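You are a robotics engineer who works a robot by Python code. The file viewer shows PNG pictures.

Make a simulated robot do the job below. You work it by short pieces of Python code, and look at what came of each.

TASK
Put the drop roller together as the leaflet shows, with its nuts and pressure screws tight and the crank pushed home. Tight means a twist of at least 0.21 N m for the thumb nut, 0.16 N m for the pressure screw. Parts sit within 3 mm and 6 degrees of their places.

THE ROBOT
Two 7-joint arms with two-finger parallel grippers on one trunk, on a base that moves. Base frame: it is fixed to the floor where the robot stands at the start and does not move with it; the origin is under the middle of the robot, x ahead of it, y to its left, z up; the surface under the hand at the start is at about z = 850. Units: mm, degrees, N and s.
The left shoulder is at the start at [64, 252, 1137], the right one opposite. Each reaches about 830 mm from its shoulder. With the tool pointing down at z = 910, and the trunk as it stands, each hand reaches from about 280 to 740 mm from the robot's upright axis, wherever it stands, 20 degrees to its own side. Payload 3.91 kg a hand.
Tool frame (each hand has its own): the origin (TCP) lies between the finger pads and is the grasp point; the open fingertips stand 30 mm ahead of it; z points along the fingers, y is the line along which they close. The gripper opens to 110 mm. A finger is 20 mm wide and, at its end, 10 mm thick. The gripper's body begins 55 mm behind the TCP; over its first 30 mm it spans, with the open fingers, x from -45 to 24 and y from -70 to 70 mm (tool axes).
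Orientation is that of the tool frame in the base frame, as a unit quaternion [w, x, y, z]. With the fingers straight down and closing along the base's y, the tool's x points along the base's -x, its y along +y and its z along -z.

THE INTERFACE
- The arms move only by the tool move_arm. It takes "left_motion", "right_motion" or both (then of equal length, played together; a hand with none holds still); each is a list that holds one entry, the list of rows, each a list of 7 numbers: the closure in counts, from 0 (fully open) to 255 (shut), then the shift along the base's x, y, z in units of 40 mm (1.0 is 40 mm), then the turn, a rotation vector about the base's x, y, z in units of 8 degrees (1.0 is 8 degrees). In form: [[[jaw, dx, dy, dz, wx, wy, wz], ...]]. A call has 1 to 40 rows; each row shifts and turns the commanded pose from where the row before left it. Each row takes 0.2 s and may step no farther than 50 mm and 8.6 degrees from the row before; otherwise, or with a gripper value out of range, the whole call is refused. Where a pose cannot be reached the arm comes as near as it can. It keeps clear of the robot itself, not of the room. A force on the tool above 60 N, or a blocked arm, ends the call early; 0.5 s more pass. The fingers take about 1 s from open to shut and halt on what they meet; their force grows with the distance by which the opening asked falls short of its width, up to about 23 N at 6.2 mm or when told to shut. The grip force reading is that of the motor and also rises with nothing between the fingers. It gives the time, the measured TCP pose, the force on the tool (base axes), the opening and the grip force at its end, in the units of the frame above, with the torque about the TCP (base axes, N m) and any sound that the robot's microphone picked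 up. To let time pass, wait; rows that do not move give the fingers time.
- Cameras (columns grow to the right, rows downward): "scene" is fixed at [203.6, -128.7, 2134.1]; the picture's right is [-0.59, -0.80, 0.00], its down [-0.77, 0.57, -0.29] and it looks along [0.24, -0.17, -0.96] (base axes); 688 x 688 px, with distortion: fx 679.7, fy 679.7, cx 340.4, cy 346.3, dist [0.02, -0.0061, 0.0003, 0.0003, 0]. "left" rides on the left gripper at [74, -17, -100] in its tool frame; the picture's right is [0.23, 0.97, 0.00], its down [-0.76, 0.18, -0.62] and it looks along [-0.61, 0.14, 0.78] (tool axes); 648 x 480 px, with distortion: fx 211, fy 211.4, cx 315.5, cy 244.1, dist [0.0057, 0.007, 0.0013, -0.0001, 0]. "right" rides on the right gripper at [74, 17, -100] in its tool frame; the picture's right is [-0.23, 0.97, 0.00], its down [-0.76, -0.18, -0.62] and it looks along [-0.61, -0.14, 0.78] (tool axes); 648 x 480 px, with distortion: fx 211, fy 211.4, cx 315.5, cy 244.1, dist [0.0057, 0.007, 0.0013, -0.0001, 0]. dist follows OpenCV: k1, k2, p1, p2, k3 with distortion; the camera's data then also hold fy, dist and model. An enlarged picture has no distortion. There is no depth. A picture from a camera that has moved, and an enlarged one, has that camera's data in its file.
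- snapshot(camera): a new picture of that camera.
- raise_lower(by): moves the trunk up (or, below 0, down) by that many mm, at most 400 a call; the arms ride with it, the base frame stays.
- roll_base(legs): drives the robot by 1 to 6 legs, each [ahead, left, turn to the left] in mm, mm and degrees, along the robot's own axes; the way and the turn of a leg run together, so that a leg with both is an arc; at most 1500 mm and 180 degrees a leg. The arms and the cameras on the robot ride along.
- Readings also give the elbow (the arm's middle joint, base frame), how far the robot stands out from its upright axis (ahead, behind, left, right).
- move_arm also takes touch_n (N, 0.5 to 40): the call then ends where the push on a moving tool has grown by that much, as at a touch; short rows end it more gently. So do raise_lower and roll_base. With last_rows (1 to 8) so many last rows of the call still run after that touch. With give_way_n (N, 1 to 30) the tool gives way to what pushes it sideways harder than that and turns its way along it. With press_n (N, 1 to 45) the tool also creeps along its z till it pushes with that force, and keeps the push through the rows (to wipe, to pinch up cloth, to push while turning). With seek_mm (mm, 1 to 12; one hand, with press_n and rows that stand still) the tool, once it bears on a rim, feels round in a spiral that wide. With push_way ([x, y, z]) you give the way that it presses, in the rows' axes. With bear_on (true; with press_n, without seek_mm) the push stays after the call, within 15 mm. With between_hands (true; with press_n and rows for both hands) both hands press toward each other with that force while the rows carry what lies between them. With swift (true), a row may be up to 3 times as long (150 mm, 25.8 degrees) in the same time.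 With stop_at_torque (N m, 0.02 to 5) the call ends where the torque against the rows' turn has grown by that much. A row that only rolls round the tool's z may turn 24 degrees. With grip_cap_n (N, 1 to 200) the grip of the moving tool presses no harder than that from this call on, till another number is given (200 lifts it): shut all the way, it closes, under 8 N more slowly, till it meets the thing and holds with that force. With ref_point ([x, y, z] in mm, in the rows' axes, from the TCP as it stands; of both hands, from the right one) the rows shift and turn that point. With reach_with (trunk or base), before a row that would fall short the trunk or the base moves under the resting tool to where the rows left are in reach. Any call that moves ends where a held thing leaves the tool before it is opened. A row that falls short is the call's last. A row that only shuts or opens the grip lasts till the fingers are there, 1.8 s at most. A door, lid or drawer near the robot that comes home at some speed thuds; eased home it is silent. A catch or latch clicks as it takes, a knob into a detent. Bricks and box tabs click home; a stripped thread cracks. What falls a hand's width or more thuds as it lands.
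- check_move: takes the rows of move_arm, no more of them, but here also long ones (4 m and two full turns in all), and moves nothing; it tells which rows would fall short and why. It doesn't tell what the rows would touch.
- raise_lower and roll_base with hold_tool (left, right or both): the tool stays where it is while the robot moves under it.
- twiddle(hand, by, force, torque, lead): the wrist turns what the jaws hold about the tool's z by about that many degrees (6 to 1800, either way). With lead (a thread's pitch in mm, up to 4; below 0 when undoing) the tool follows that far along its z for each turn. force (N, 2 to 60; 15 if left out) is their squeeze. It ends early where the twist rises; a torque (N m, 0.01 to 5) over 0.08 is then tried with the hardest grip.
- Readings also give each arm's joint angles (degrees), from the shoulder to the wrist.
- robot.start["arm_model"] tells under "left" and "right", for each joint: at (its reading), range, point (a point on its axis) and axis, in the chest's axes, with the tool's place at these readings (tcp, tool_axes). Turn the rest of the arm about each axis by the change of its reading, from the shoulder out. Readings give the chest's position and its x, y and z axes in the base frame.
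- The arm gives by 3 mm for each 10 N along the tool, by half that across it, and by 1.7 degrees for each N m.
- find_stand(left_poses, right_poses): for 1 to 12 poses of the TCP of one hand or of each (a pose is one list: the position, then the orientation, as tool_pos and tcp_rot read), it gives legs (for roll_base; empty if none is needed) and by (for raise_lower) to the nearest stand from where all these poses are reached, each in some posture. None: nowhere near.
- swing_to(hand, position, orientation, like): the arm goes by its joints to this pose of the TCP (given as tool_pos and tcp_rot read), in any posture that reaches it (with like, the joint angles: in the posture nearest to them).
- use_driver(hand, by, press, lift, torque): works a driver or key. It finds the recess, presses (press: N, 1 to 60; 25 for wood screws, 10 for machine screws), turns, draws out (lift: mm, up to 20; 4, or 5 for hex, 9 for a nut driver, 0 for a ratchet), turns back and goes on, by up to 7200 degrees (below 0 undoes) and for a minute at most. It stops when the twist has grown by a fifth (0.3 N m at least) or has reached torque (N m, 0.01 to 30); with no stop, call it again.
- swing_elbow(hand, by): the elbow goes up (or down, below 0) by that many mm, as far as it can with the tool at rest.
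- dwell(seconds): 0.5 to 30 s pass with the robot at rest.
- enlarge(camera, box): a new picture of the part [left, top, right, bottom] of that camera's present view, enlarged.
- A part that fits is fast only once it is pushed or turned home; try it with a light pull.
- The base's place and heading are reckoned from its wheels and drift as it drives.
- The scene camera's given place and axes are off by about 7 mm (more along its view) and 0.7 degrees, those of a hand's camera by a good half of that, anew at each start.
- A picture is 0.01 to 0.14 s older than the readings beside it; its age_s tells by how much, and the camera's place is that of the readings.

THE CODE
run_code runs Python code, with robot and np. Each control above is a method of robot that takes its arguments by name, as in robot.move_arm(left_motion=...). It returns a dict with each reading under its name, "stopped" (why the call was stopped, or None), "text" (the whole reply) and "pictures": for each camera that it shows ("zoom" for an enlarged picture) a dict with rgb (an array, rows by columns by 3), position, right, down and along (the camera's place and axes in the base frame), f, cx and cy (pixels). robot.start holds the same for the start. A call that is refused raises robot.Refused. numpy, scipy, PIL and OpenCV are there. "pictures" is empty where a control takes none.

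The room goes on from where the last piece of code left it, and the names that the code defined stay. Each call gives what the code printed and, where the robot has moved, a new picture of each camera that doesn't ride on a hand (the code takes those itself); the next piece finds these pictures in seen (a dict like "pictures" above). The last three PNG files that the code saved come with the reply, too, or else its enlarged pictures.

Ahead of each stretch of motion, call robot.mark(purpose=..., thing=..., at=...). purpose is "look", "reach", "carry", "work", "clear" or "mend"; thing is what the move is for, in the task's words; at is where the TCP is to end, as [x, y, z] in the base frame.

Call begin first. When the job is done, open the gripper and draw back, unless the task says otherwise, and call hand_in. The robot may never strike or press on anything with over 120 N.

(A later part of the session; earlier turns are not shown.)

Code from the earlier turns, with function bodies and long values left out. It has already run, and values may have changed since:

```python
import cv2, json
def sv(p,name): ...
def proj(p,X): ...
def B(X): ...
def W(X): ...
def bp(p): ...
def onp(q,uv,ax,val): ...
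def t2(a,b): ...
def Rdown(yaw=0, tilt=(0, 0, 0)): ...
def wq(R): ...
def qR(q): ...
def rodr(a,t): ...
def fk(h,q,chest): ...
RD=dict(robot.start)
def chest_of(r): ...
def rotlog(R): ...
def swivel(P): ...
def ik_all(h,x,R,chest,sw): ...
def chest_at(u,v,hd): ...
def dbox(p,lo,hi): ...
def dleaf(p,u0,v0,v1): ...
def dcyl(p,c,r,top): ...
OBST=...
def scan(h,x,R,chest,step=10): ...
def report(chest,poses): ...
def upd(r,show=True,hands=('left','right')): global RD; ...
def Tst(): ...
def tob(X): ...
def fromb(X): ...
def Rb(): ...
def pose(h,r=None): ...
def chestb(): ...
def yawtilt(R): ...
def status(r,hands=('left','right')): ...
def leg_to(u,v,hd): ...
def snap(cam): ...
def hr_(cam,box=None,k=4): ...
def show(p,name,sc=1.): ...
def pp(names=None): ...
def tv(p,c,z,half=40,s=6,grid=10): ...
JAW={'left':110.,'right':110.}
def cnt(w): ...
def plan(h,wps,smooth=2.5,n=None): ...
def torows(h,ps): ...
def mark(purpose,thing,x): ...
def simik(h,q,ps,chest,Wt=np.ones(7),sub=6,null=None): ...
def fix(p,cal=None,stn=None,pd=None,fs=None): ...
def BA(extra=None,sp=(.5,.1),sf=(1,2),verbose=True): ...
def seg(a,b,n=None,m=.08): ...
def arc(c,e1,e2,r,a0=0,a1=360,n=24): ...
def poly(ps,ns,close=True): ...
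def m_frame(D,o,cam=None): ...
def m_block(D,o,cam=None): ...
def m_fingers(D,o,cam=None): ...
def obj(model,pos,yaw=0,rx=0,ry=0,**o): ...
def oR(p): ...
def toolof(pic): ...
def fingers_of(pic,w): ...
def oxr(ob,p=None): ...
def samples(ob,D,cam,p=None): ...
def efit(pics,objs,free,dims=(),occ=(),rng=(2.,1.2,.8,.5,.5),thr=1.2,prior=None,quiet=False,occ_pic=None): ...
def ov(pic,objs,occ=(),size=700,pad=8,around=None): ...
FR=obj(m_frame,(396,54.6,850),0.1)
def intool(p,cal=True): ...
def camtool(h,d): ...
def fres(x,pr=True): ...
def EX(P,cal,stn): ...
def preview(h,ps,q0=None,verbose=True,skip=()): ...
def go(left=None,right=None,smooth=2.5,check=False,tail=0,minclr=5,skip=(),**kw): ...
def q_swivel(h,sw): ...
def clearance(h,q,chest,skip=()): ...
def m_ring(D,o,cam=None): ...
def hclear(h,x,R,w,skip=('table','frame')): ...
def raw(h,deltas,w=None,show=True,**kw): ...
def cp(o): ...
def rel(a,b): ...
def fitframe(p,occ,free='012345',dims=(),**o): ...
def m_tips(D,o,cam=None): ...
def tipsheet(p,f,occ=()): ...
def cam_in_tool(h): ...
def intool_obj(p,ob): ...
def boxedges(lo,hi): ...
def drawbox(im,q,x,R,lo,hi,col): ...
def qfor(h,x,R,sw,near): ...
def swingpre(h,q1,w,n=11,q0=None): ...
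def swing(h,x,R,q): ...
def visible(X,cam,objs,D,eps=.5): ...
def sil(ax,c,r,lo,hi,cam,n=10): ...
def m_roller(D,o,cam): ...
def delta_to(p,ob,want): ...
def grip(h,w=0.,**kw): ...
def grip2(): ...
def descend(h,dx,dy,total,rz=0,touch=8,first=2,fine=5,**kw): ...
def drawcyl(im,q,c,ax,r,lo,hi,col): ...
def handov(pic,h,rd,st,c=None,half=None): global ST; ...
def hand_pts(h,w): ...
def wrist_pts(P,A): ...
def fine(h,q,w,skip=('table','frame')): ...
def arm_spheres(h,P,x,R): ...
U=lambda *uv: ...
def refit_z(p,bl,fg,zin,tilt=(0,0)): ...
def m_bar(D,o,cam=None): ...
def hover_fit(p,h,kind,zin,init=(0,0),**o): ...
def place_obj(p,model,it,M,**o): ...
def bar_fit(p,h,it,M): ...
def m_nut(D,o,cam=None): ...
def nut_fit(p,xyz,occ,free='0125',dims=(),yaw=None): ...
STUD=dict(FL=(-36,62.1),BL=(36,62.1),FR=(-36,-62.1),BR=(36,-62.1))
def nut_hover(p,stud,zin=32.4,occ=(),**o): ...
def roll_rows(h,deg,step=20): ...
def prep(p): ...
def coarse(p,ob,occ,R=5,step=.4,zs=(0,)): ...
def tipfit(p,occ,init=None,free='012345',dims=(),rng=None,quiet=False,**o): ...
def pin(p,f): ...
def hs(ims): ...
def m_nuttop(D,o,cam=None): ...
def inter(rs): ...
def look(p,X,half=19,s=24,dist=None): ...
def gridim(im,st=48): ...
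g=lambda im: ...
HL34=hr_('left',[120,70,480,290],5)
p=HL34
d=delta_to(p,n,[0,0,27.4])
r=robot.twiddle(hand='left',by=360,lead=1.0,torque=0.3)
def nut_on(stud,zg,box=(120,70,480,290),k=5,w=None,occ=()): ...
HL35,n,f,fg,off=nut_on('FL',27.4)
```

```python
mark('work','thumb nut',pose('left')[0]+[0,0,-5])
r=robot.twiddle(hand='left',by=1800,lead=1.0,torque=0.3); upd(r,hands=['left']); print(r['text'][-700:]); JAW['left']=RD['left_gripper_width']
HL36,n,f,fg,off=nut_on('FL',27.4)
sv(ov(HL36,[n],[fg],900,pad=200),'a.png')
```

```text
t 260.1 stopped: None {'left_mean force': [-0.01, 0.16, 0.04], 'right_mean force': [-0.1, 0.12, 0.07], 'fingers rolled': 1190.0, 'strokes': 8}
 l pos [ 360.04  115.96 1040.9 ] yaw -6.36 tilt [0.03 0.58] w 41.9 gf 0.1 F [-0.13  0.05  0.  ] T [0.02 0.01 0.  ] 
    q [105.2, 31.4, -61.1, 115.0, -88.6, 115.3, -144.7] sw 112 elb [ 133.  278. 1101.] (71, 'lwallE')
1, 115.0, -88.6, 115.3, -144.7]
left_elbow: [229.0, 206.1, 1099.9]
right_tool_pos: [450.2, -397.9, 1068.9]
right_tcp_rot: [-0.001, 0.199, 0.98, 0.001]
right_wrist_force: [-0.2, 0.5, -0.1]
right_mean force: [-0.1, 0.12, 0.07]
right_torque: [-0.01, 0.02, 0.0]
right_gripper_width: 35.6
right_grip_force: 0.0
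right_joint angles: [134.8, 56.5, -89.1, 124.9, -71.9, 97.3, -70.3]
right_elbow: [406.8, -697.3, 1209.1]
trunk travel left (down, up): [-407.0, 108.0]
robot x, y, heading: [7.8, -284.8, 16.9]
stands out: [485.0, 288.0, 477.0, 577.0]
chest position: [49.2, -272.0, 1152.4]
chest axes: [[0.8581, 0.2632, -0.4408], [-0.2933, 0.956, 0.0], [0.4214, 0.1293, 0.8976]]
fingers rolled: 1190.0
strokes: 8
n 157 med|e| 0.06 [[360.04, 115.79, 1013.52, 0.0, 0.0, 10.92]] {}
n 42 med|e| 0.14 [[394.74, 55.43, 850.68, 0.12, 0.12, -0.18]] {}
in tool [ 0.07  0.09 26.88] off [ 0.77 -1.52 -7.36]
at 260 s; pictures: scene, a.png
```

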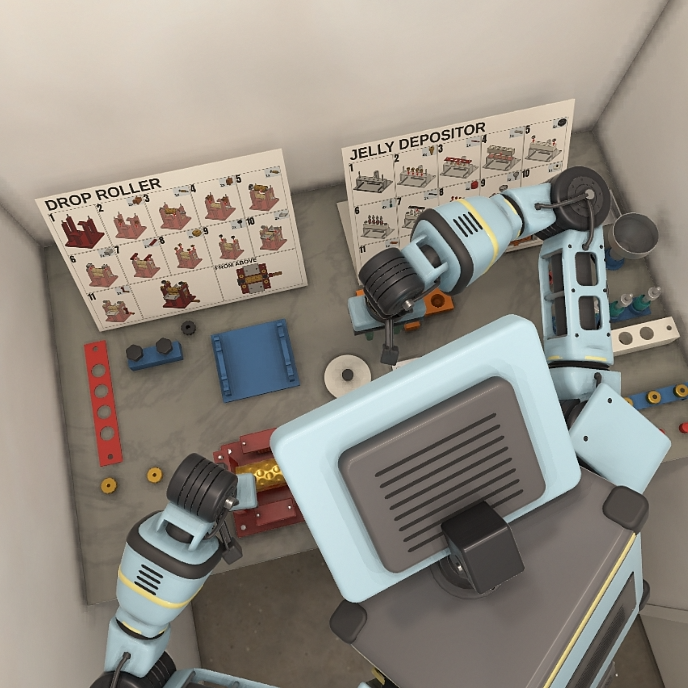

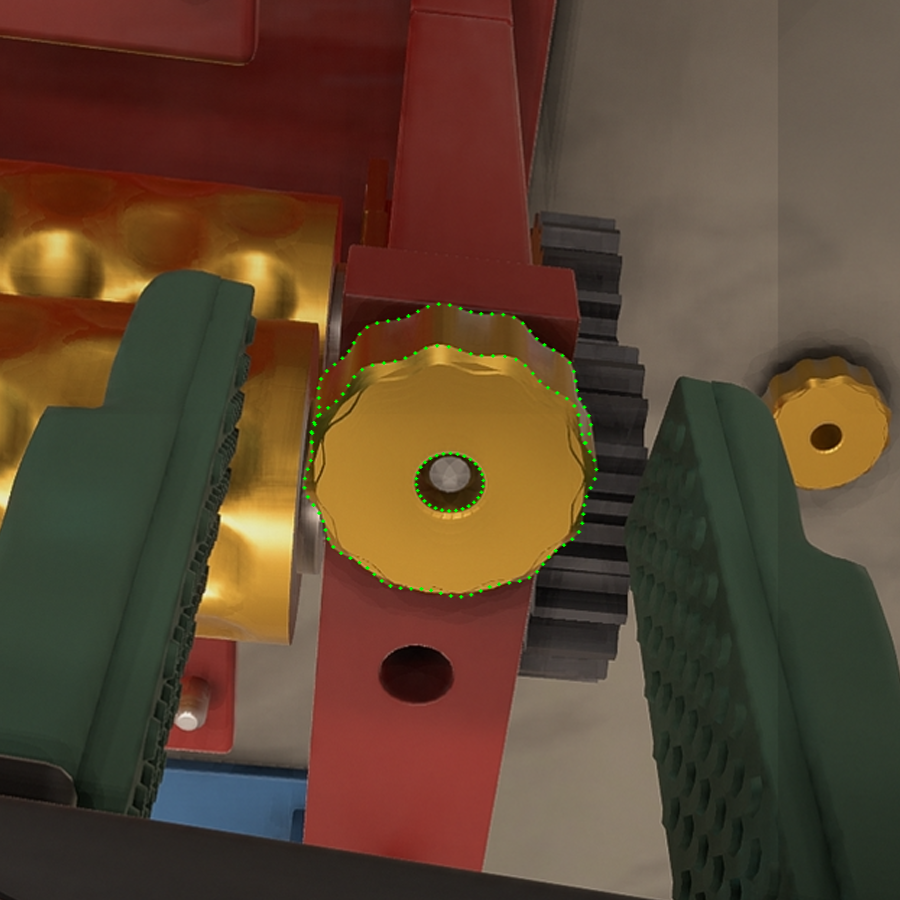

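```python
r=robot.twiddle(hand='left',by=1080,lead=1.0,torque=0.3); upd(r,hands=['left']); print(r['text'][:200],r['text'][-300:]); JAW['left']=RD['left_gripper_width']
HL37,n,f,fg,off=nut_on('FL',27.4)
sv(ov(HL37,[n],[fg],900,pad=200),'a.png')
```

```text
t 327.0 stopped: the twist at the wrist rose to the torque asked for {'left_mean force': [0.17, -0.09, -0.05], 'right_mean force': [-0.1, -0.09, 0.07], 'fingers rolled': 780.0, 'strokes': 7}
 l pos [ 358.18  116.26 1039.1 ] yaw 108.18 tilt [0.56 0.12] w 41.7 gf 0.0 F [ 1.14  0.38 -0.7 ] T [ 0.   -0.03 -0.01] 
    q [104.2, 31.1, -60.2, 115.6, -89.7, 116.1, -30.0] sw 112 elb [ 133.  277. 1096.] (72, 'lwallE')
time: 327.0
left_tool_pos: [374.9, -31.8, 1039.1]
left_tcp_rot: [0.004, -0.677, 0.736, 0.003]
left_wrist_force: [1.2, -0.1, -0.7]
left_mean force: [0.17, -0.09, -0.05]
left_torque: [-0.01, -0.03, -0.0 ot x, y, heading: [7.8, -284.8, 16.9]
stands out: [487.0, 288.0, 476.0, 577.0]
chest position: [49.2, -272.0, 1152.4]
chest axes: [[0.8581, 0.2632, -0.4408], [-0.2933, 0.956, 0.0], [0.4214, 0.1293, 0.8976]]
fingers rolled: 780.0
strokes: 7
stopped: the twist at the wrist rose to the torque asked for
n 157 med|e| 0.06 [[358.54, 115.83, 1013.15, 0.0, 0.0, 4.44]] {}
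n 36 med|e| 0.05 [[394.62, 53.65, 851.83, -0.03, -0.07, -0.05]] {}
in tool [-0.15  0.04 25.64] off [ 0.06 -0.03 -8.61]
at 327 s; pictures: scene, a.png
```

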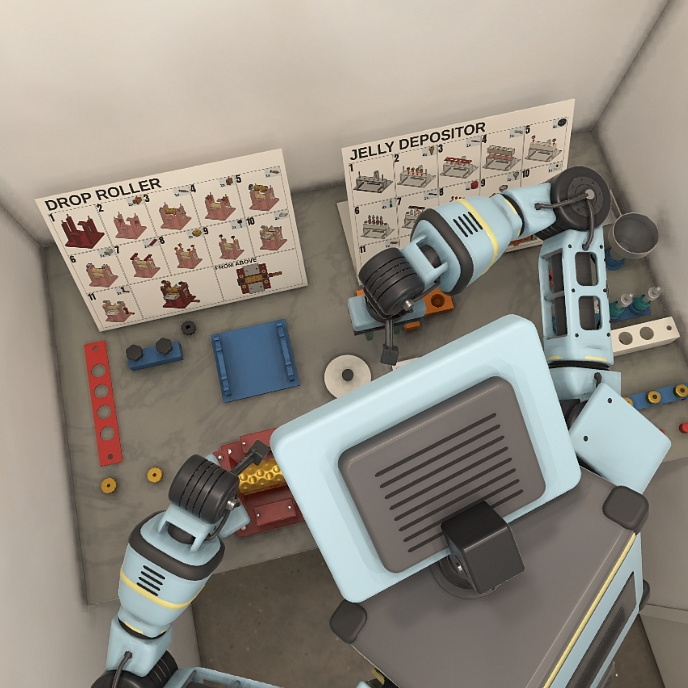

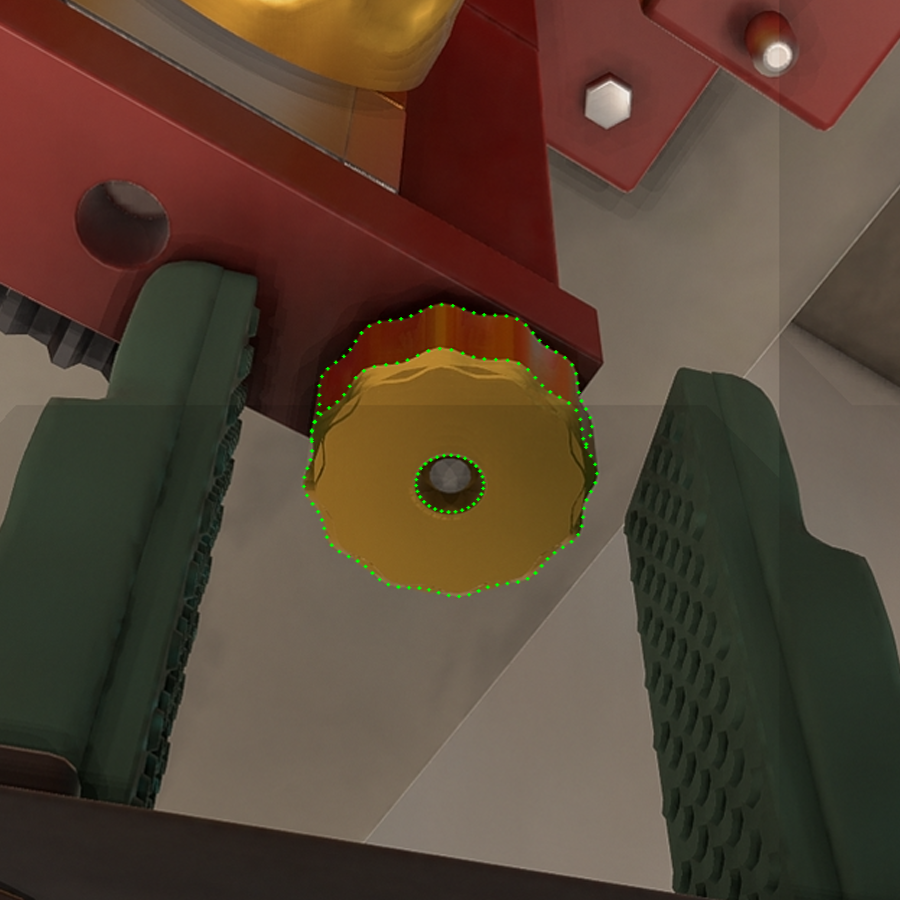

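```python
print([l for l in r['text'].split('\n') if 'sound' in l.lower() or 'heard' in l.lower()])
ims=[];NF={}
for nme,w,zg in (('HL34',26.6,27.4),('HL35',42,27),('HL36',42,26.9),('HL37',42,25.6)):
    p_=globals()[nme]; fg_=fingers_of(p_,w); k=nut_fit(p_,place_obj(p_,m_nut,[2.9 if w<30 else 0,0,zg],np.diag([1.,-1,-1]),N=12)['p'][:3],[fg_]); NF[nme]=k
    L=look(p_,k['p'][:3]+[0,0,10],half=5,s=48); im=g(g(L['rgb']))
    for dz in range(0,8):
        u=proj(L,np.array([k['p'][:3]+[0,0,10-dz]])+1.96*np.r_[-L['along'][:2],0]/np.hypot(*L['along'][:2])*-1)[0]; cv2.line(im,(int(u[0])+70,int(u[1])),(int(u[0])+130,int(u[1])),(0,255,255),1); cv2.putText(im,str(dz),(int(u[0])+135,int(u[1])+4),0,.45,(0,0,255),1)
    ims.append(im)
sv(hs(ims),'a.png')
```

```text
[]
n 130 med|e| 0.06 [[360.8, 114.37, 1016.65, 0.0, 0.0, -2.64]] {}
n 157 med|e| 0.06 [[359.43, 115.93, 1015.33, 0.0, 0.0, 28.99]] {}
n 157 med|e| 0.05 [[360.03, 115.79, 1013.53, 0.0, 0.0, 10.94]] {}
n 157 med|e| 0.06 [[358.54, 115.83, 1013.16, 0.0, 0.0, 4.42]] {}
at 327 s; pictures: a.png
```

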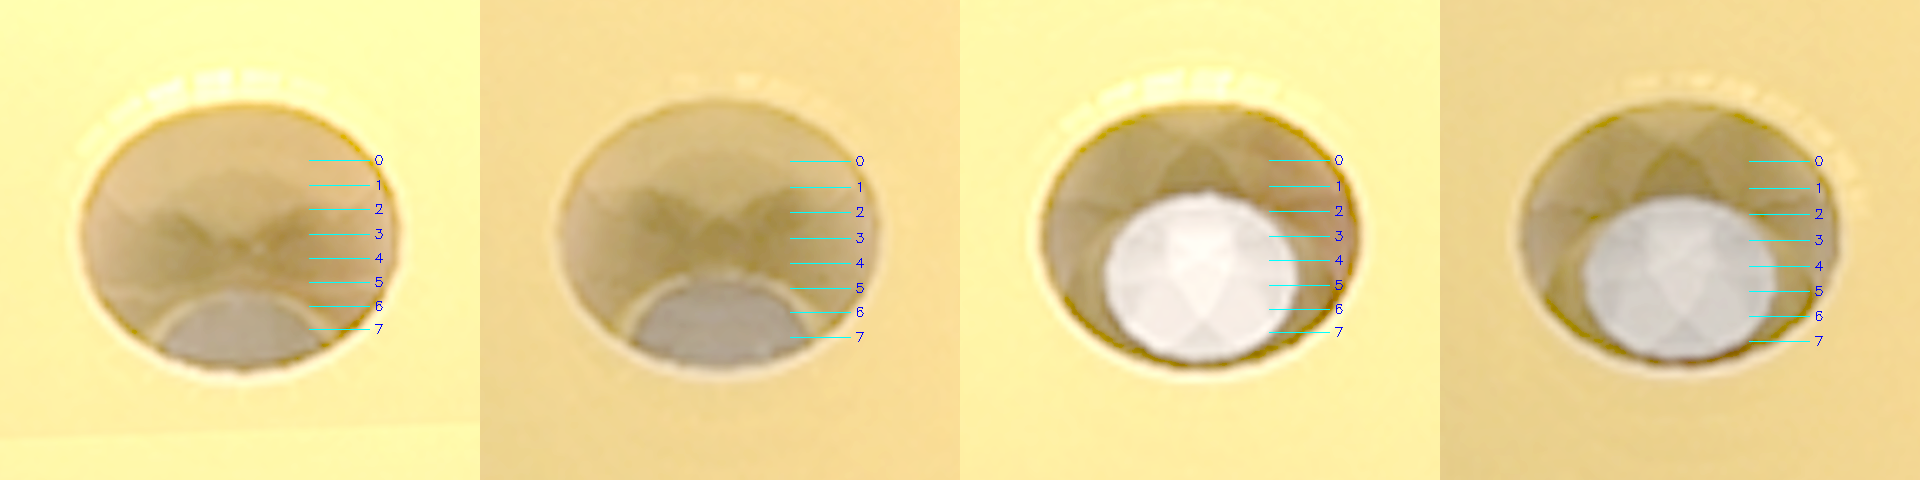

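```python
print(list(OBST))
x0=pose('left')[0]
N1=np.array([437.4,205.6,853.])
for yw in (250,270):
    wps=[(x0+[0,0,30],None,None,20),((400,175,1080),Rdown(180),44),((N1[0],N1[1]+8,1040),Rdown(yw-15),44),((N1[0],N1[1],985),Rdown(yw),44),((N1[0],N1[1],902),None,44,25)]
    ps=go(left=wps,check=True)
```

```text
['lwall', 'rwall', 'back', 'leafD', 'leafJ', 'hopper', 'pistons', 'jelly', 'tube', 'frame', 'table', 'gears', 'shelf', 'screws']
 pre l: 27 rows; min clr (36, 'gears9') row 26 ; margins [57, 52, 74, 28, 58, 0, 84] err 0.0 ; end q [98, 30, -73, 90, -106, 98, 87] sw 106
every row is in reach
 pre l: 29 rows; min clr (36, 'gears9') row 28 ; margins [57, 52, 74, 28, 58, 0, 64] err 0.0 ; end q [98, 30, -73, 90, -106, 98, 107] sw 107
every row is in reach
at 327 s; pictures: scene
```

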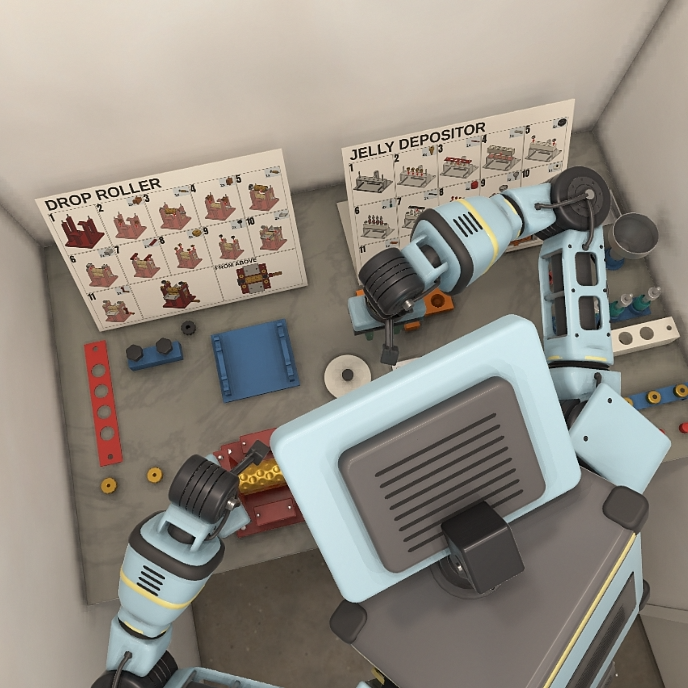

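```python
def sweep(h,ps,skip=('table',),rows=None):
    qs=simik(h,RD[h+'_joint angles'],ps,chestb(),sub=3); out=[]
    for i,(q,p) in enumerate(zip(qs,ps)): out.append((i,p[0].round().astype(int).tolist(),round(float(yawtilt(p[1])[0])),fine(h,q,p[2],skip)[:2]))
    return out
for o in sweep('left',ps['left']): print(o)
```

```text
(0, [358, 116, 1043], 108, [(0.0, 'frame', 'hand'), (16.4, 'gears', 'hand')])
(1, [358, 117, 1054], 109, [(4.0, 'frame', 'hand'), (27.2, 'gears', 'hand')])
(2, [360, 119, 1065], 112, [(15.2, 'frame', 'hand'), (38.3, 'gears', 'hand')])
(3, [364, 124, 1070], 117, [(20.4, 'frame', 'hand'), (43.5, 'gears', 'hand')])
(4, [368, 130, 1072], 125, [(21.5, 'frame', 'hand'), (44.6, 'gears', 'hand')])
(5, [372, 136, 1073], 132, [(22.6, 'frame', 'hand'), (45.8, 'gears', 'hand')])
(6, [377, 142, 1074], 140, [(23.8, 'frame', 'hand'), (47.5, 'gears', 'hand')])
(7, [381, 148, 1075], 147, [(24.9, 'frame', 'hand'), (48.0, 'gears', 'hand')])
(8, [385, 154, 1076], 155, [(26.1, 'frame', 'hand'), (49.1, 'gears', 'hand')])
(9, [390, 161, 1077], 162, [(27.2, 'frame', 'hand'), (50.3, 'gears', 'hand')])
(10, [394, 167, 1078], 170, [(28.6, 'frame', 'hand'), (51.4, 'gears', 'hand')])
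(11, [398, 172, 1079], 177, [(30.4, 'frame', 'hand'), (51.7, 'gears', 'hand')])
(12, [402, 177, 1077], -175, [(30.7, 'frame', 'hand'), (50.0, 'gears', 'hand')])
(13, [406, 181, 1074], -168, [(29.5, 'frame', 'hand'), (46.6, 'gears', 'hand')])
(14, [410, 185, 1070], -160, [(29.1, 'frame', 'hand'), (43.0, 'gears', 'hand')])
(15, [414, 189, 1066], -153, [(30.2, 'frame', 'hand'), (40.1, 'gears', 'hand')])
(16, [417, 193, 1062], -145, [(32.9, 'frame', 'hand'), (38.5, 'gears', 'hand')])
(17, [421, 197, 1058], -138, [(37.0, 'frame', 'hand'), (39.7, 'gears', 'hand')])
(18, [425, 200, 1054], -130, [(42.3, 'frame', 'hand'), (43.7, 'gears', 'hand')])
(19, [428, 204, 1050], -123, [(48.0, 'frame', 'hand'), (49.3, 'gears', 'hand')])
(20, [432, 208, 1046], -116, [(55.3, 'gears', 'hand'), (55.5, 'frame', 'hand')])
(21, [435, 211, 1038], -108, [(60.0, 'gears', 'hand'), (62.4, 'frame', 'hand')])
(22, [437, 210, 1021], -101, [(59.5, 'gears', 'hand'), (65.6, 'frame', 'hand')])
(23, [437, 208, 997], -94, [(46.6, 'frame', 'hand'), (52.5, 'gears', 'hand')])
(24, [437, 206, 971], -91, [(31.8, 'frame', 'hand'), (34.7, 'gears', 'hand')])
(25, [437, 206, 945], -90, [(16.5, 'gears', 'hand'), (30.6, 'frame', 'hand')])
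(26, [437, 206, 922], -90, [(15.6, 'gears', 'hand'), (30.6, 'frame', 'hand')])
(27, [437, 206, 907], -90, [(15.6, 'gears', 'hand'), (30.6, 'frame', 'hand')])
(28, [437, 206, 902], -90, [(15.6, 'gears', 'hand'), (30.6, 'frame', 'hand')])
at 327 s; pictures: none, as the robot has not moved
```

```python
mark('reach','thumb nut',(N1[0],N1[1],883))
wps=[(x0+[0,0,30],None,None,20),((400,175,1080),Rdown(180),44),((N1[0],N1[1]+8,1040),Rdown(255),44),((N1[0],N1[1],985),Rdown(270),44),((N1[0],N1[1],902),None,44,25)]
go(left=wps)
def table_nut(xy,zt=853.5):
    p=hr_('left',[250,130,410,250],6); fg=fingers_of(p,RD['left_gripper_width']); n=nut_fit(p,[*xy,zt],[fg]); it=intool_obj(p,n)[0]; d=delta_to(p,n,[0,0,28.])
    print('in tool',it,'delta',d); sv(ov(p,[n],[fg],700,pad=150),'a.png'); return p,n,d
HL38,n,d=table_nut(N1[:2])
```

```text
pre l: 29 rows; min clr (36, 'gears9') row 28 ; margins [57, 52, 74, 28, 58, 0, 64] err 0.0 ; end q [98, 30, -73, 90, -106, 98, 107] sw 107
t 333.1 stopped: None {"left joints allow a turn about the tool's z of": [280.0, -60.0]}
 l pos [438.85 205.51 901.8 ] yaw -90.29 tilt [-0.03  0.16] w 43.7 gf 0.1 F [-0.21 -0.52  0.4 ] T [0.03 0.01 0.01] 
    q [116.3, 30.5, -99.2, 89.6, -89.6, 81.0, 108.8] sw 83 elb [ 143.  276. 1140.] (36, 'gears9')
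n 154 med|e| 0.06 [[438.31, 204.97, 854.34, 0.0, 0.0, -2.29]] {}
in tool [-0.69 -2.19 46.52] delta [ -2.24  -0.69 -18.51]
at 333 s; pictures: scene, a.png
```

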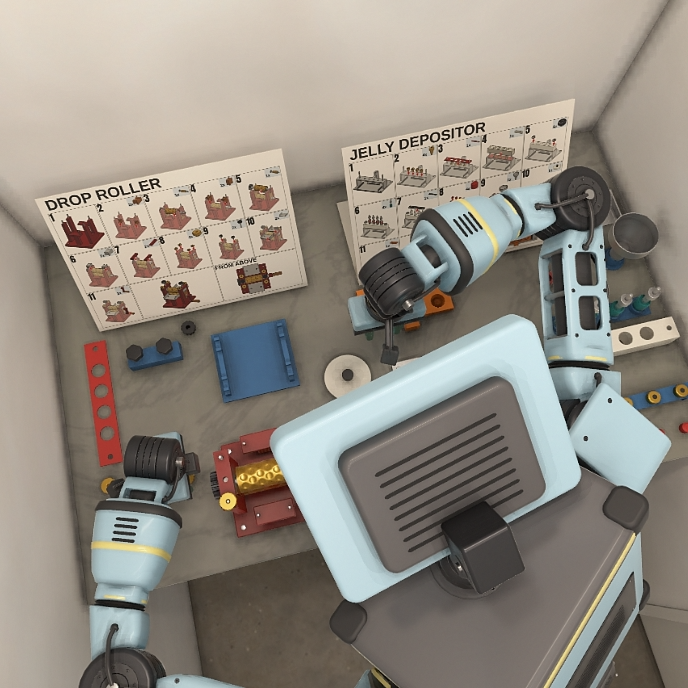

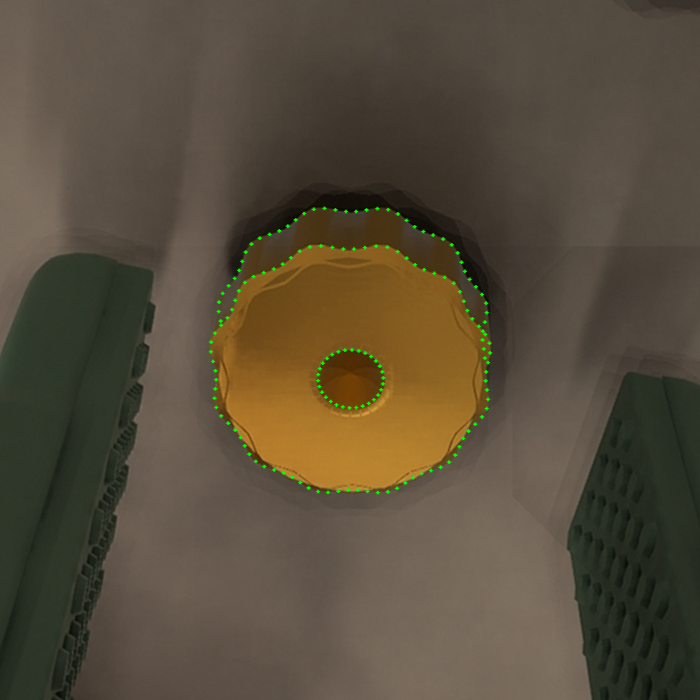

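```python
def pick_nut(d):
    r=raw('left',[(d[0],d[1],d[2]*.45),(0,0,d[2]*.35),(0,0,d[2]*.2)],show=False)
    r=grip('left',0.); assert 24<RD['left_gripper_width']<30
def studxy(s): return FR['p'][:3]+oR(FR['p'])@np.array([*STUD[s],170.])
def hover(stud):
    p=hr_('left',[120,20,520,290],4); fg=fingers_of(p,RD['left_gripper_width'])
    n=nut_fit(p,place_obj(p,m_nut,[0,0,28],np.diag([1.,-1,-1]),N=12)['p'][:3],[fg])
    occ=[obj(m_nut,studxy(s)+[0,0,-8.7],N=12) for s in DONE]
    f=tipfit(p,[fg,n]+occ); off=rel(n,f)[0]-[*STUD[stud],170]; print('in tool',intool_obj(p,n)[0],'off',off)
    sv(tipsheet(p,f,[fg,n]+occ),'b.png'); sv(ov(p,[n,f],[fg]+occ,1000),'a.png'); return p,n,f,off
DONE=['FL']
pick_nut(d)
S=studxy('BL'); x0=pose('left')[0]
mark('carry','thumb nut',S+[0,0,24])
go(left=[((x0[0],x0[1],1050),None,None),((x0[0]-1,x0[1]-22,1072),None,None),(S+[0,0,48],None,None,30),(S+[0,0,39],None,None,10)],smooth=2)
HL39,n,f,off=hover('BL')
```

```text
t 334.7 stopped: None {'left_mean force': [0.12, 0.49, -0.13], 'right_mean force': [-0.26, -0.12, -0.05], "left joints allow a turn about the tool's z of": [280.0, -60.0]}
 l pos [435.77 204.32 882.3 ] yaw -89.62 tilt [-0.1   0.06] w 26.9 gf 22.5 F [-0.11 -0.26 -0.1 ] T [ 0.02 -0.02 -0.01] 
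    q [115.9, 31.0, -99.5, 90.6, -90.8, 80.1, 109.9] sw 83 elb [ 141.  279. 1127.] (27, 'gears9')
 pre l: 11 rows; min clr (30, 'gears9') row 0 ; margins [37, 49, 48, 46, 74, 19, 49] err 0.0 ; end q [132, 26, -90, 98, -75, 94, 123] sw 84
t 337.3 stopped: None {"left joints allow a turn about the tool's z of": [290.0, -50.0]}
 l pos [ 431.28  116.5  1060.4 ] yaw -89.62 tilt [-0.1   0.06] w 26.9 gf 22.7 F [ 0.08 -0.18 -1.6 ] T [ 0.02 -0.01 -0.01] 
    q [131.1, 26.0, -89.7, 98.4, -76.0, 94.7, 123.2] sw 85 elb [ 159.  258. 1219.] (95, 'lwallE')
n 136 med|e| 0.07 [[432.35, 115.55, 1031.85, 0.0, 0.0, 27.45]] {}
n 36 med|e| 0.04 [[394.72, 52.58, 852.08, -0.08, 0.25, -0.18]] {}
in tool [-0.02  0.03 28.43] off [ 0.65  0.74 10.01]
at 337 s; pictures: scene, b.png, a.png
```

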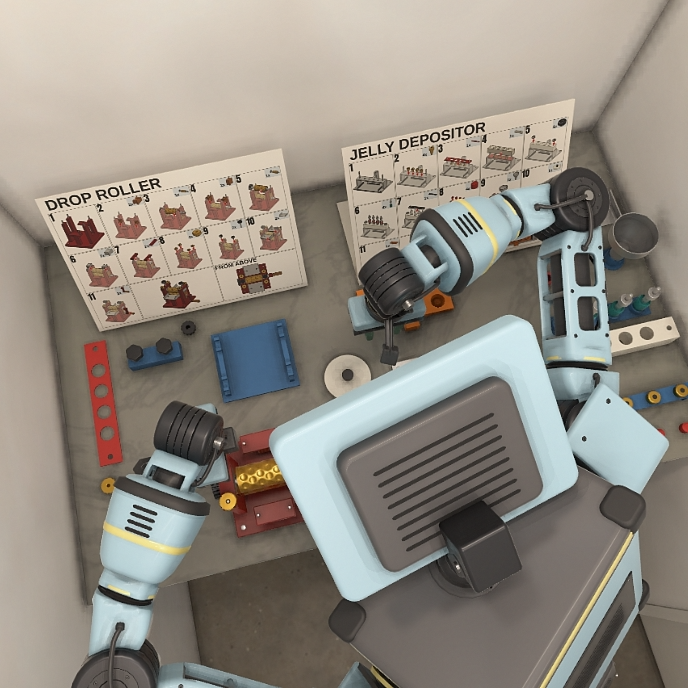

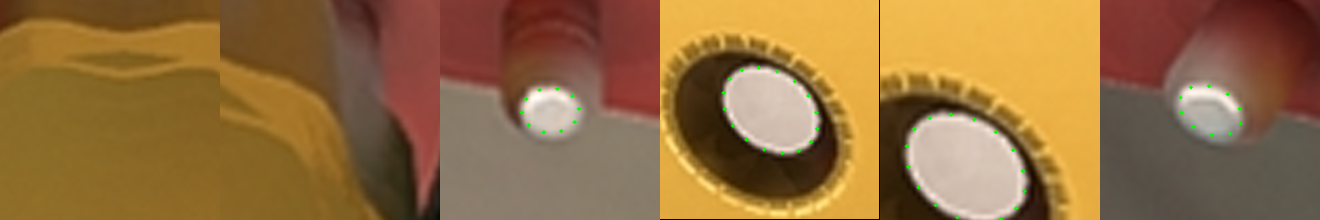

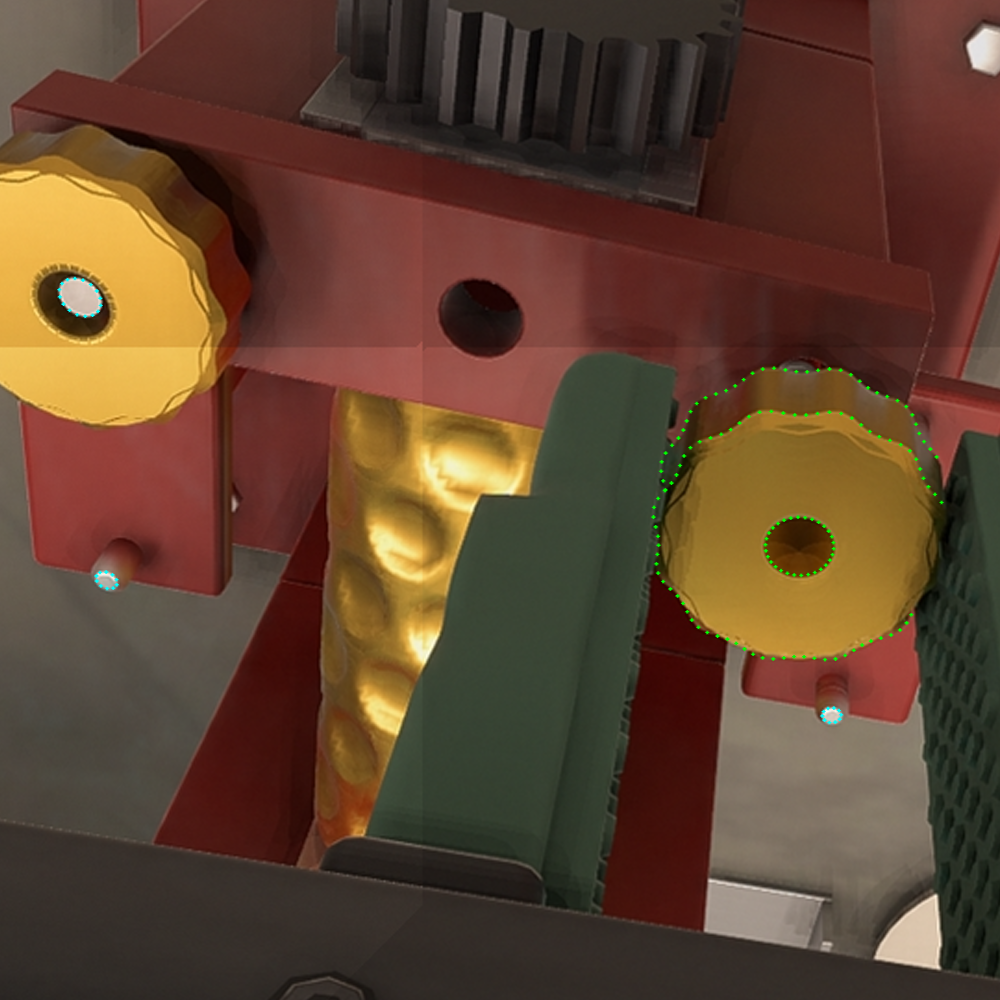

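```python
mark('carry','thumb nut',pose('left')[0]+[-off[0],-off[1],-14])
r=descend('left',-off[0],-off[1],16.,touch=5,first=2,fine=5)
```

```text
t 339.5 stopped: stopped in row 7 (left hand): the force on the tool changed by as much as was asked; the commanded pose now lies on the row's line, as far along as the tool got {"left joints allow a turn about the tool's z of": [290.0, -50.0], 'stopped in row 7 (left hand)': "the force on the tool changed by as much as was asked; the commanded pose now lies on the row's line, as far along as the tool got"}
 l pos [ 430.82  116.31 1045.8 ] yaw -89.62 tilt [-0.1   0.06] w 26.9 gf 22.7 F [ 0.05  0.13 -0.1 ] T [0.01 0.07 0.02] 
    q [129.8, 26.3, -90.3, 99.3, -77.2, 93.5, 123.6] sw 85 elb [ 159.  259. 1212.] (94, 'lwallE')
went down 14.6 of 16.0
at 340 s; pictures: scene
```

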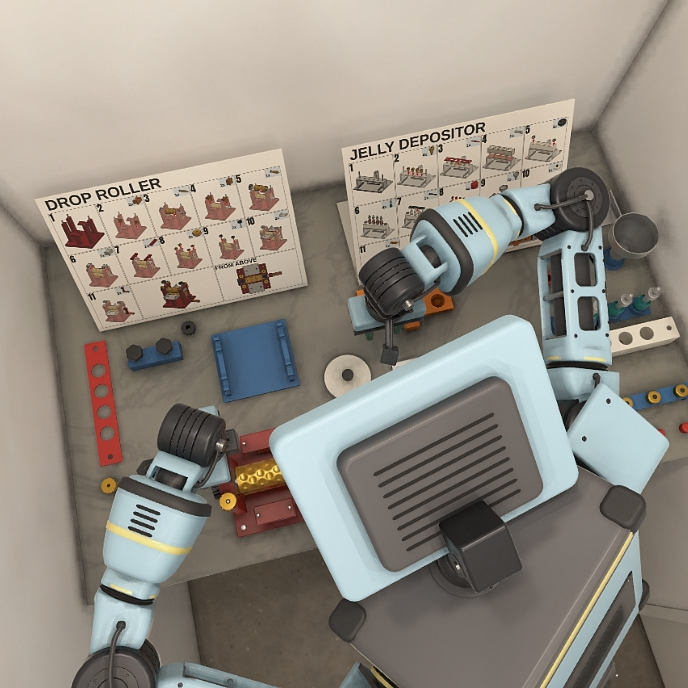

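```python
def tw(by,torque=.3,lead=1.,h='left',**kw):
    r=robot.twiddle(hand=h,by=by,lead=lead,torque=torque,**kw); upd(r,hands=[h]); JAW[h]=RD[h+'_gripper_width']; return r
def bore(zg,w=None):
    p=hr_('left',[270,150,380,230],6); fg=fingers_of(p,RD['left_gripper_width']); k=nut_fit(p,place_obj(p,m_nut,[0,0,zg],np.diag([1.,-1,-1]),N=12)['p'][:3],[fg]); print('in tool',intool_obj(p,k)[0])
    L=look(p,k['p'][:3]+[0,0,10],half=5,s=48); im=g(L['rgb'])
    for dz in range(0,8):
        u=proj(L,np.array([k['p'][:3]+[0,0,10-dz]])+1.96*np.r_[L['along'][:2],0]/np.hypot(*L['along'][:2]))[0]; cv2.line(im,(int(u[0])+70,int(u[1])),(int(u[0])+130,int(u[1])),(0,255,255),1); cv2.putText(im,str(dz),(int(u[0])+135,int(u[1])+4),0,.45,(0,0,255),1)
    return hs([im,cv2.resize(p['rgb'],None,fx=480/p['rgb'].shape[0],fy=480/p['rgb'].shape[0])]),p,k
mark('work','thumb nut',pose('left')[0]+[0,0,-4.3])
b0=bore(28.4)[0]
r=tw(900); b1=bore(28.4)[0]
sv(np.vstack([b0[:,:1100],b1[:,:1100]]),'a.png')
```

```text
n 115 med|e| 0.06 [[430.82, 115.6, 1018.17, 0.0, 0.0, 27.55]] {}
in tool [ 0.18  0.02 28.17]
t 386.2 stopped: None {'left_mean force': [0.13, -0.1, -0.14], 'right_mean force': [0.15, -0.1, 0.13], 'fingers rolled': 900.0, 'strokes': 6}
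 l pos [ 431.41  117.21 1042.6 ] yaw 89.71 tilt [0.32 0.48] w 42.4 gf 0.0 F [-0.35  0.07  0.3 ] T [ 0.01  0.   -0.01] 
    q [113.0, 23.3, -69.3, 99.1, -90.1, 110.2, -55.0] sw 106 elb [ 179.  257. 1132.] (95, 'lwallE')
n 129 med|e| 0.06 [[431.93, 116.26, 1014.48, 0.0, 0.0, -3.33]] {}
in tool [ 0.45 -0.   28.23]
at 386 s; pictures: scene, a.png
```

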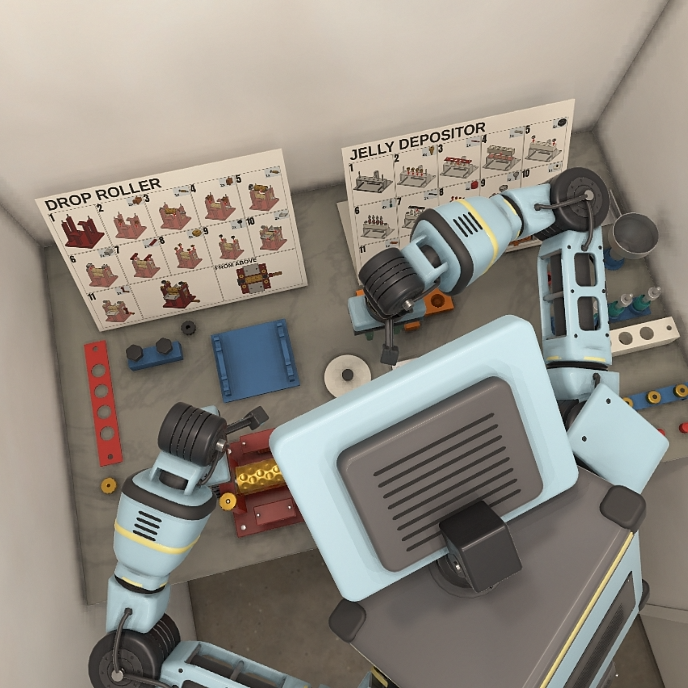

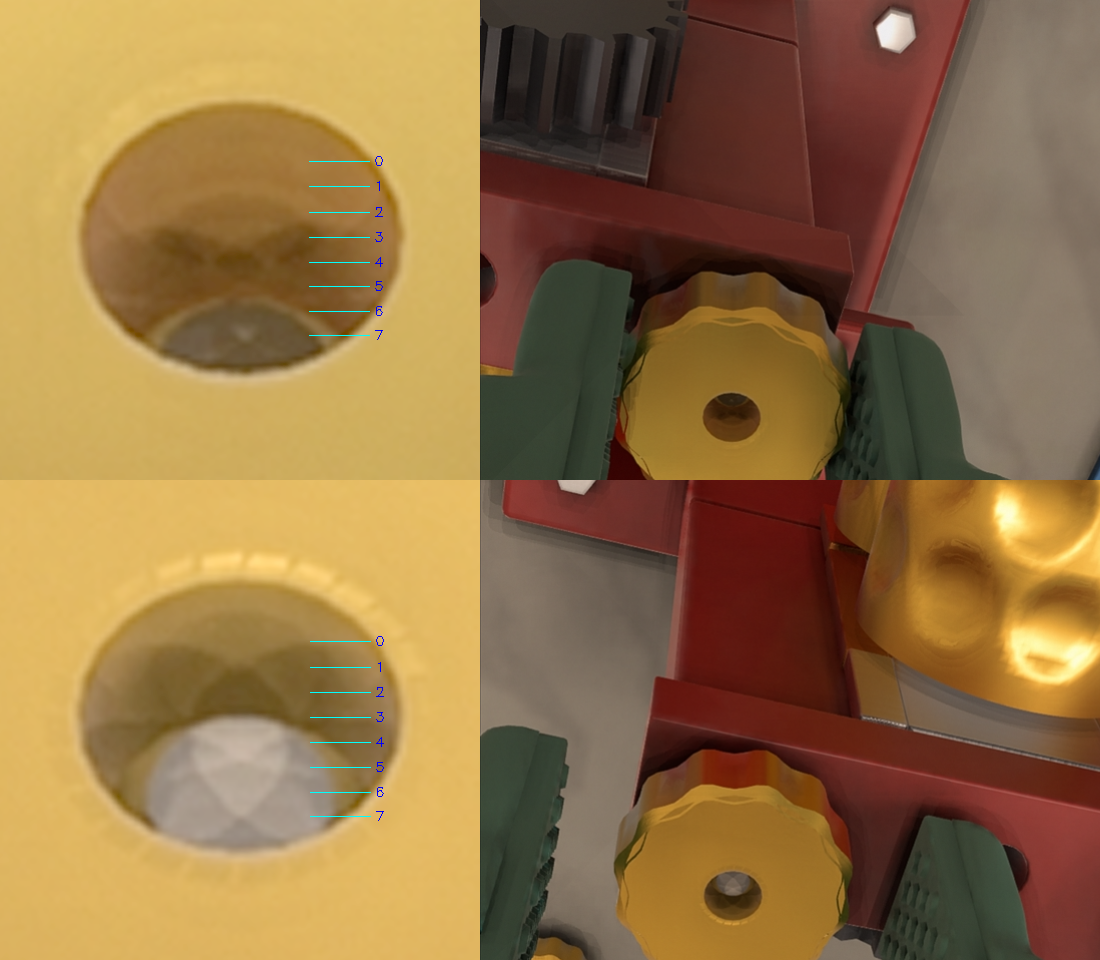

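```python
r=tw(1080); b1=bore(28.2)[0]; sv(b1,'a.png')
```

```text
t 438.6 stopped: the twist at the wrist rose to the torque asked for {'left_mean force': [-0.21, 0.03, 0.05], 'right_mean force': [-0.04, -0.15, -0.06], 'fingers rolled': 664.0, 'strokes': 7}
 l pos [ 430.99  116.16 1042.6 ] yaw 135.55 tilt [0.56 0.48] w 42.2 gf 0.0 F [0.05 0.13 0.6 ] T [-0.01  0.02 -0.01] 
    q [111.7, 22.7, -67.8, 99.3, -91.4, 111.5, -9.1] sw 107 elb [ 181.  255. 1125.] (96, 'lwallE')
n 133 med|e| 0.06 [[431.77, 116.03, 1014.3, 0.0, 0.0, 32.74]] {}
in tool [-0.19 -0.   28.33]
at 439 s; pictures: scene, a.png
```

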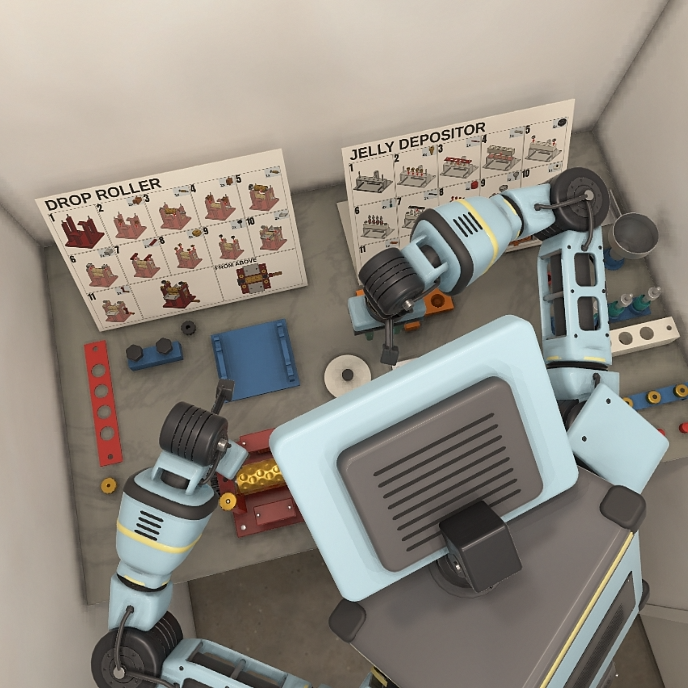

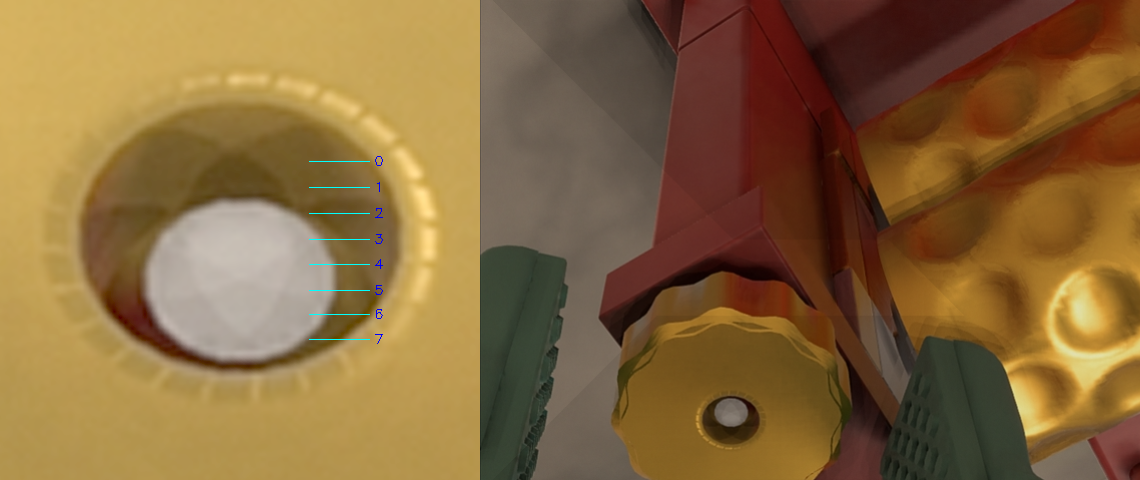

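```python
DONE.append('BL'); x0=pose('left')[0]; N2=np.array([455.4,261.6,853.])
wps=[(x0+[0,0,28],None,None,20),((445,200,1066),Rdown(160),44),((N2[0],N2[1],1010),Rdown(180),44),((N2[0],N2[1],902),None,44,28)]
ps=go(left=wps,check=True); sw=sweep('left',ps['left']); print([ (o[0],o[3][0][:2]) for o in sw])
if min(o[3][0][0] for o in sw[2:])>10:
    mark('reach','thumb nut',(N2[0],N2[1],883)); go(left=wps); HL40,n,d=table_nut(N2[:2])
```

```text
pre l: 14 rows; min clr (72, 'lwall5') row 9 ; margins [56, 46, 74, 45, 58, 2, 163] err 0.0 ; end q [101, 28, -73, 77, -106, 96, 6] sw 106
every row is in reach
[(0, (0.0, 'frame')), (1, (6.4, 'frame')), (2, (15.7, 'frame')), (3, (18.7, 'frame')), (4, (20.2, 'frame')), (5, (36.0, 'frame')), (6, (52.2, 'gears')), (7, (63.9, 'gears')), (8, (74.6, 'gears')), (9, (66.2, 'gears')), (10, (57.0, 'gears')), (11, (56.6, 'gears')), (12, (56.6, 'gears')), (13, (56.6, 'gears'))]
 pre l: 14 rows; min clr (72, 'lwall5') row 9 ; margins [56, 46, 74, 45, 58, 2, 163] err 0.0 ; end q [101, 28, -73, 77, -106, 96, 6] sw 106
t 441.9 stopped: None {"left joints allow a turn about the tool's z of": [180.0, -160.0]}
 l pos [455.01 260.91 901.6 ] yaw 179.79 tilt [ 0.02 -0.11] w 43.8 gf 0.0 F [-0.39  0.16 -0.7 ] T [-0.01 -0.02 -0.01] 
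    q [109.0, 29.2, -87.9, 76.8, -95.6, 87.2, 7.3] sw 93 elb [ 147.  271. 1108.] (71, 'lwall5')
n 149 med|e| 0.06 [[455.85, 260.1, 853.41, 0.0, 0.0, 26.6]] {}
in tool [-2.05  0.46 47.06] delta [ -2.01  -0.44 -19.06]
at 442 s; pictures: scene, a.png
```

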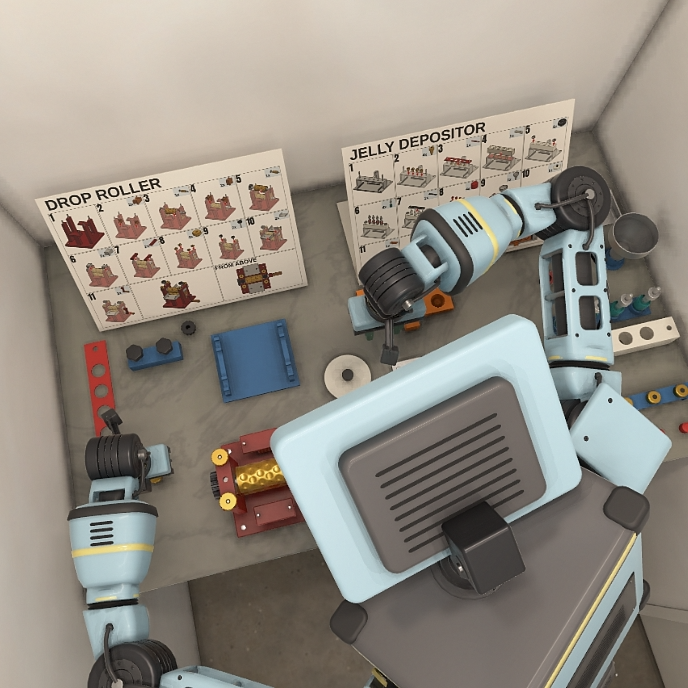

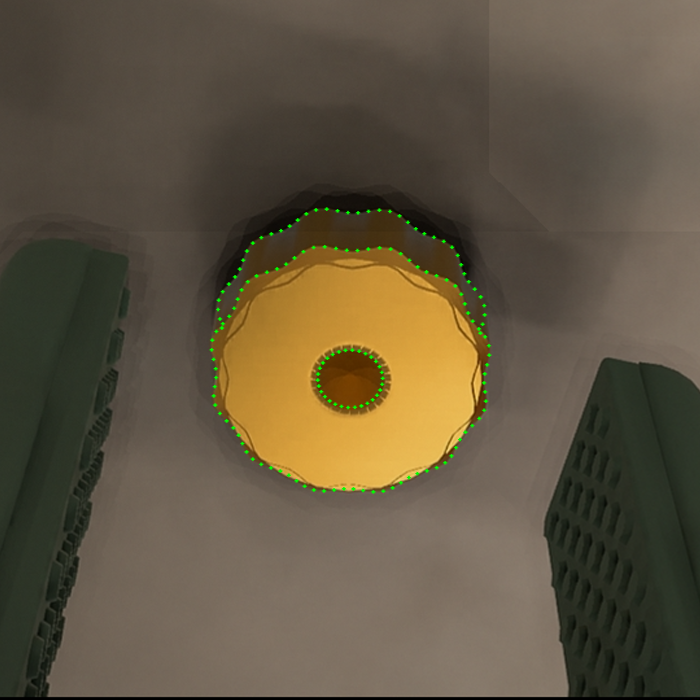

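```python
pick_nut(d)
S=studxy('BR'); x0=pose('left')[0]
mark('carry','thumb nut',S+[0,0,24])
wps=[((x0[0],x0[1]-4,1000),None,None),((x0[0]-6,200,1078),None,None),(S+[0,25,57],None,None),(S+[0,0,48],None,None,25),(S+[0,0,39],None,None,10)]
ps=go(left=wps,smooth=2,check=True); sw=sweep('left',ps['left']); print([ (o[1],o[3][0][:2]) for o in sw])
assert min(o[3][0][0] for o in sw)>8
go(left=wps,smooth=2)
HL41,n,f,off=hover('BR')
```

```text
t 443.7 stopped: None {'left_mean force': [0.25, -0.25, 0.2], 'right_mean force': [-0.05, 0.21, 0.06], "left joints allow a turn about the tool's z of": [180.0, -160.0]}
 l pos [452.48 262.77 882.3 ] yaw 179.79 tilt [ 0.05 -0.22] w 27.0 gf 23.1 F [ 0.54 -0.75 -0.7 ] T [-0.05 -0.   -0.01] 
    q [108.5, 29.9, -87.9, 77.8, -96.6, 86.3, 7.7] sw 93 elb [ 145.  274. 1096.] (69, 'lwall5')
 pre l: 16 rows; min clr (67, 'lwall5') row 1 ; margins [44, 36, 59, 40, 68, 11, 119] err 0.0 ; end q [125, 13, -80, 104, -79, 99, 53] sw 91
every row is in reach
[([452, 262, 891], (56.9, 'gears')), ([452, 262, 914], (56.1, 'gears')), ([452, 261, 948], (55.3, 'gears')), ([452, 258, 981], (65.4, 'gears')), ([451, 248, 1012], (73.3, 'frame')), ([449, 229, 1039], (75.5, 'gears')), ([447, 207, 1063], (66.0, 'gears')), ([445, 180, 1076], (47.8, 'frame')), ([442, 147, 1078], (28.9, 'frame')), ([439, 113, 1078], (28.0, 'frame')), ([437, 80, 1078], (28.0, 'frame')), ([434, 46, 1078], (27.8, 'frame')), ([432, 17, 1075], (25.1, 'frame')), ([431, -2, 1068], (18.4, 'frame')), ([431, -8, 1062], (12.3, 'frame')), ([431, -8, 1060], (10.0, 'frame'))]
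 pre l: 16 rows; min clr (67, 'lwall5') row 1 ; margins [44, 36, 59, 40, 68, 11, 119] err 0.0 ; end q [125, 13, -80, 104, -79, 99, 53] sw 91
t 447.4 stopped: None {"left joints allow a turn about the tool's z of": [220.0, -140.0]}
 l pos [ 432.92   -9.11 1061.4 ] yaw 179.79 tilt [ 0.05 -0.22] w 27.0 gf 22.8 F [ 0.52 -0.21 -0.1 ] T [-0.01 -0.01  0.  ] 
    q [128.5, 12.5, -82.3, 103.7, -76.6, 96.9, 52.6] sw 88 elb [ 225.  215. 1205.] (137, 'frame9')
n 144 med|e| 0.06 [[433.69, -9.69, 1032.28, 0.0, 0.0, -3.26]] {}
n 46 med|e| 0.07 [[394.28, 55.16, 851.91, 0.27, 0.11, -0.02]] {}
in tool [ 0.76  0.07 28.43] off [ 3.09 -1.88 10.75]
at 447 s; pictures: scene, b.png, a.png
```

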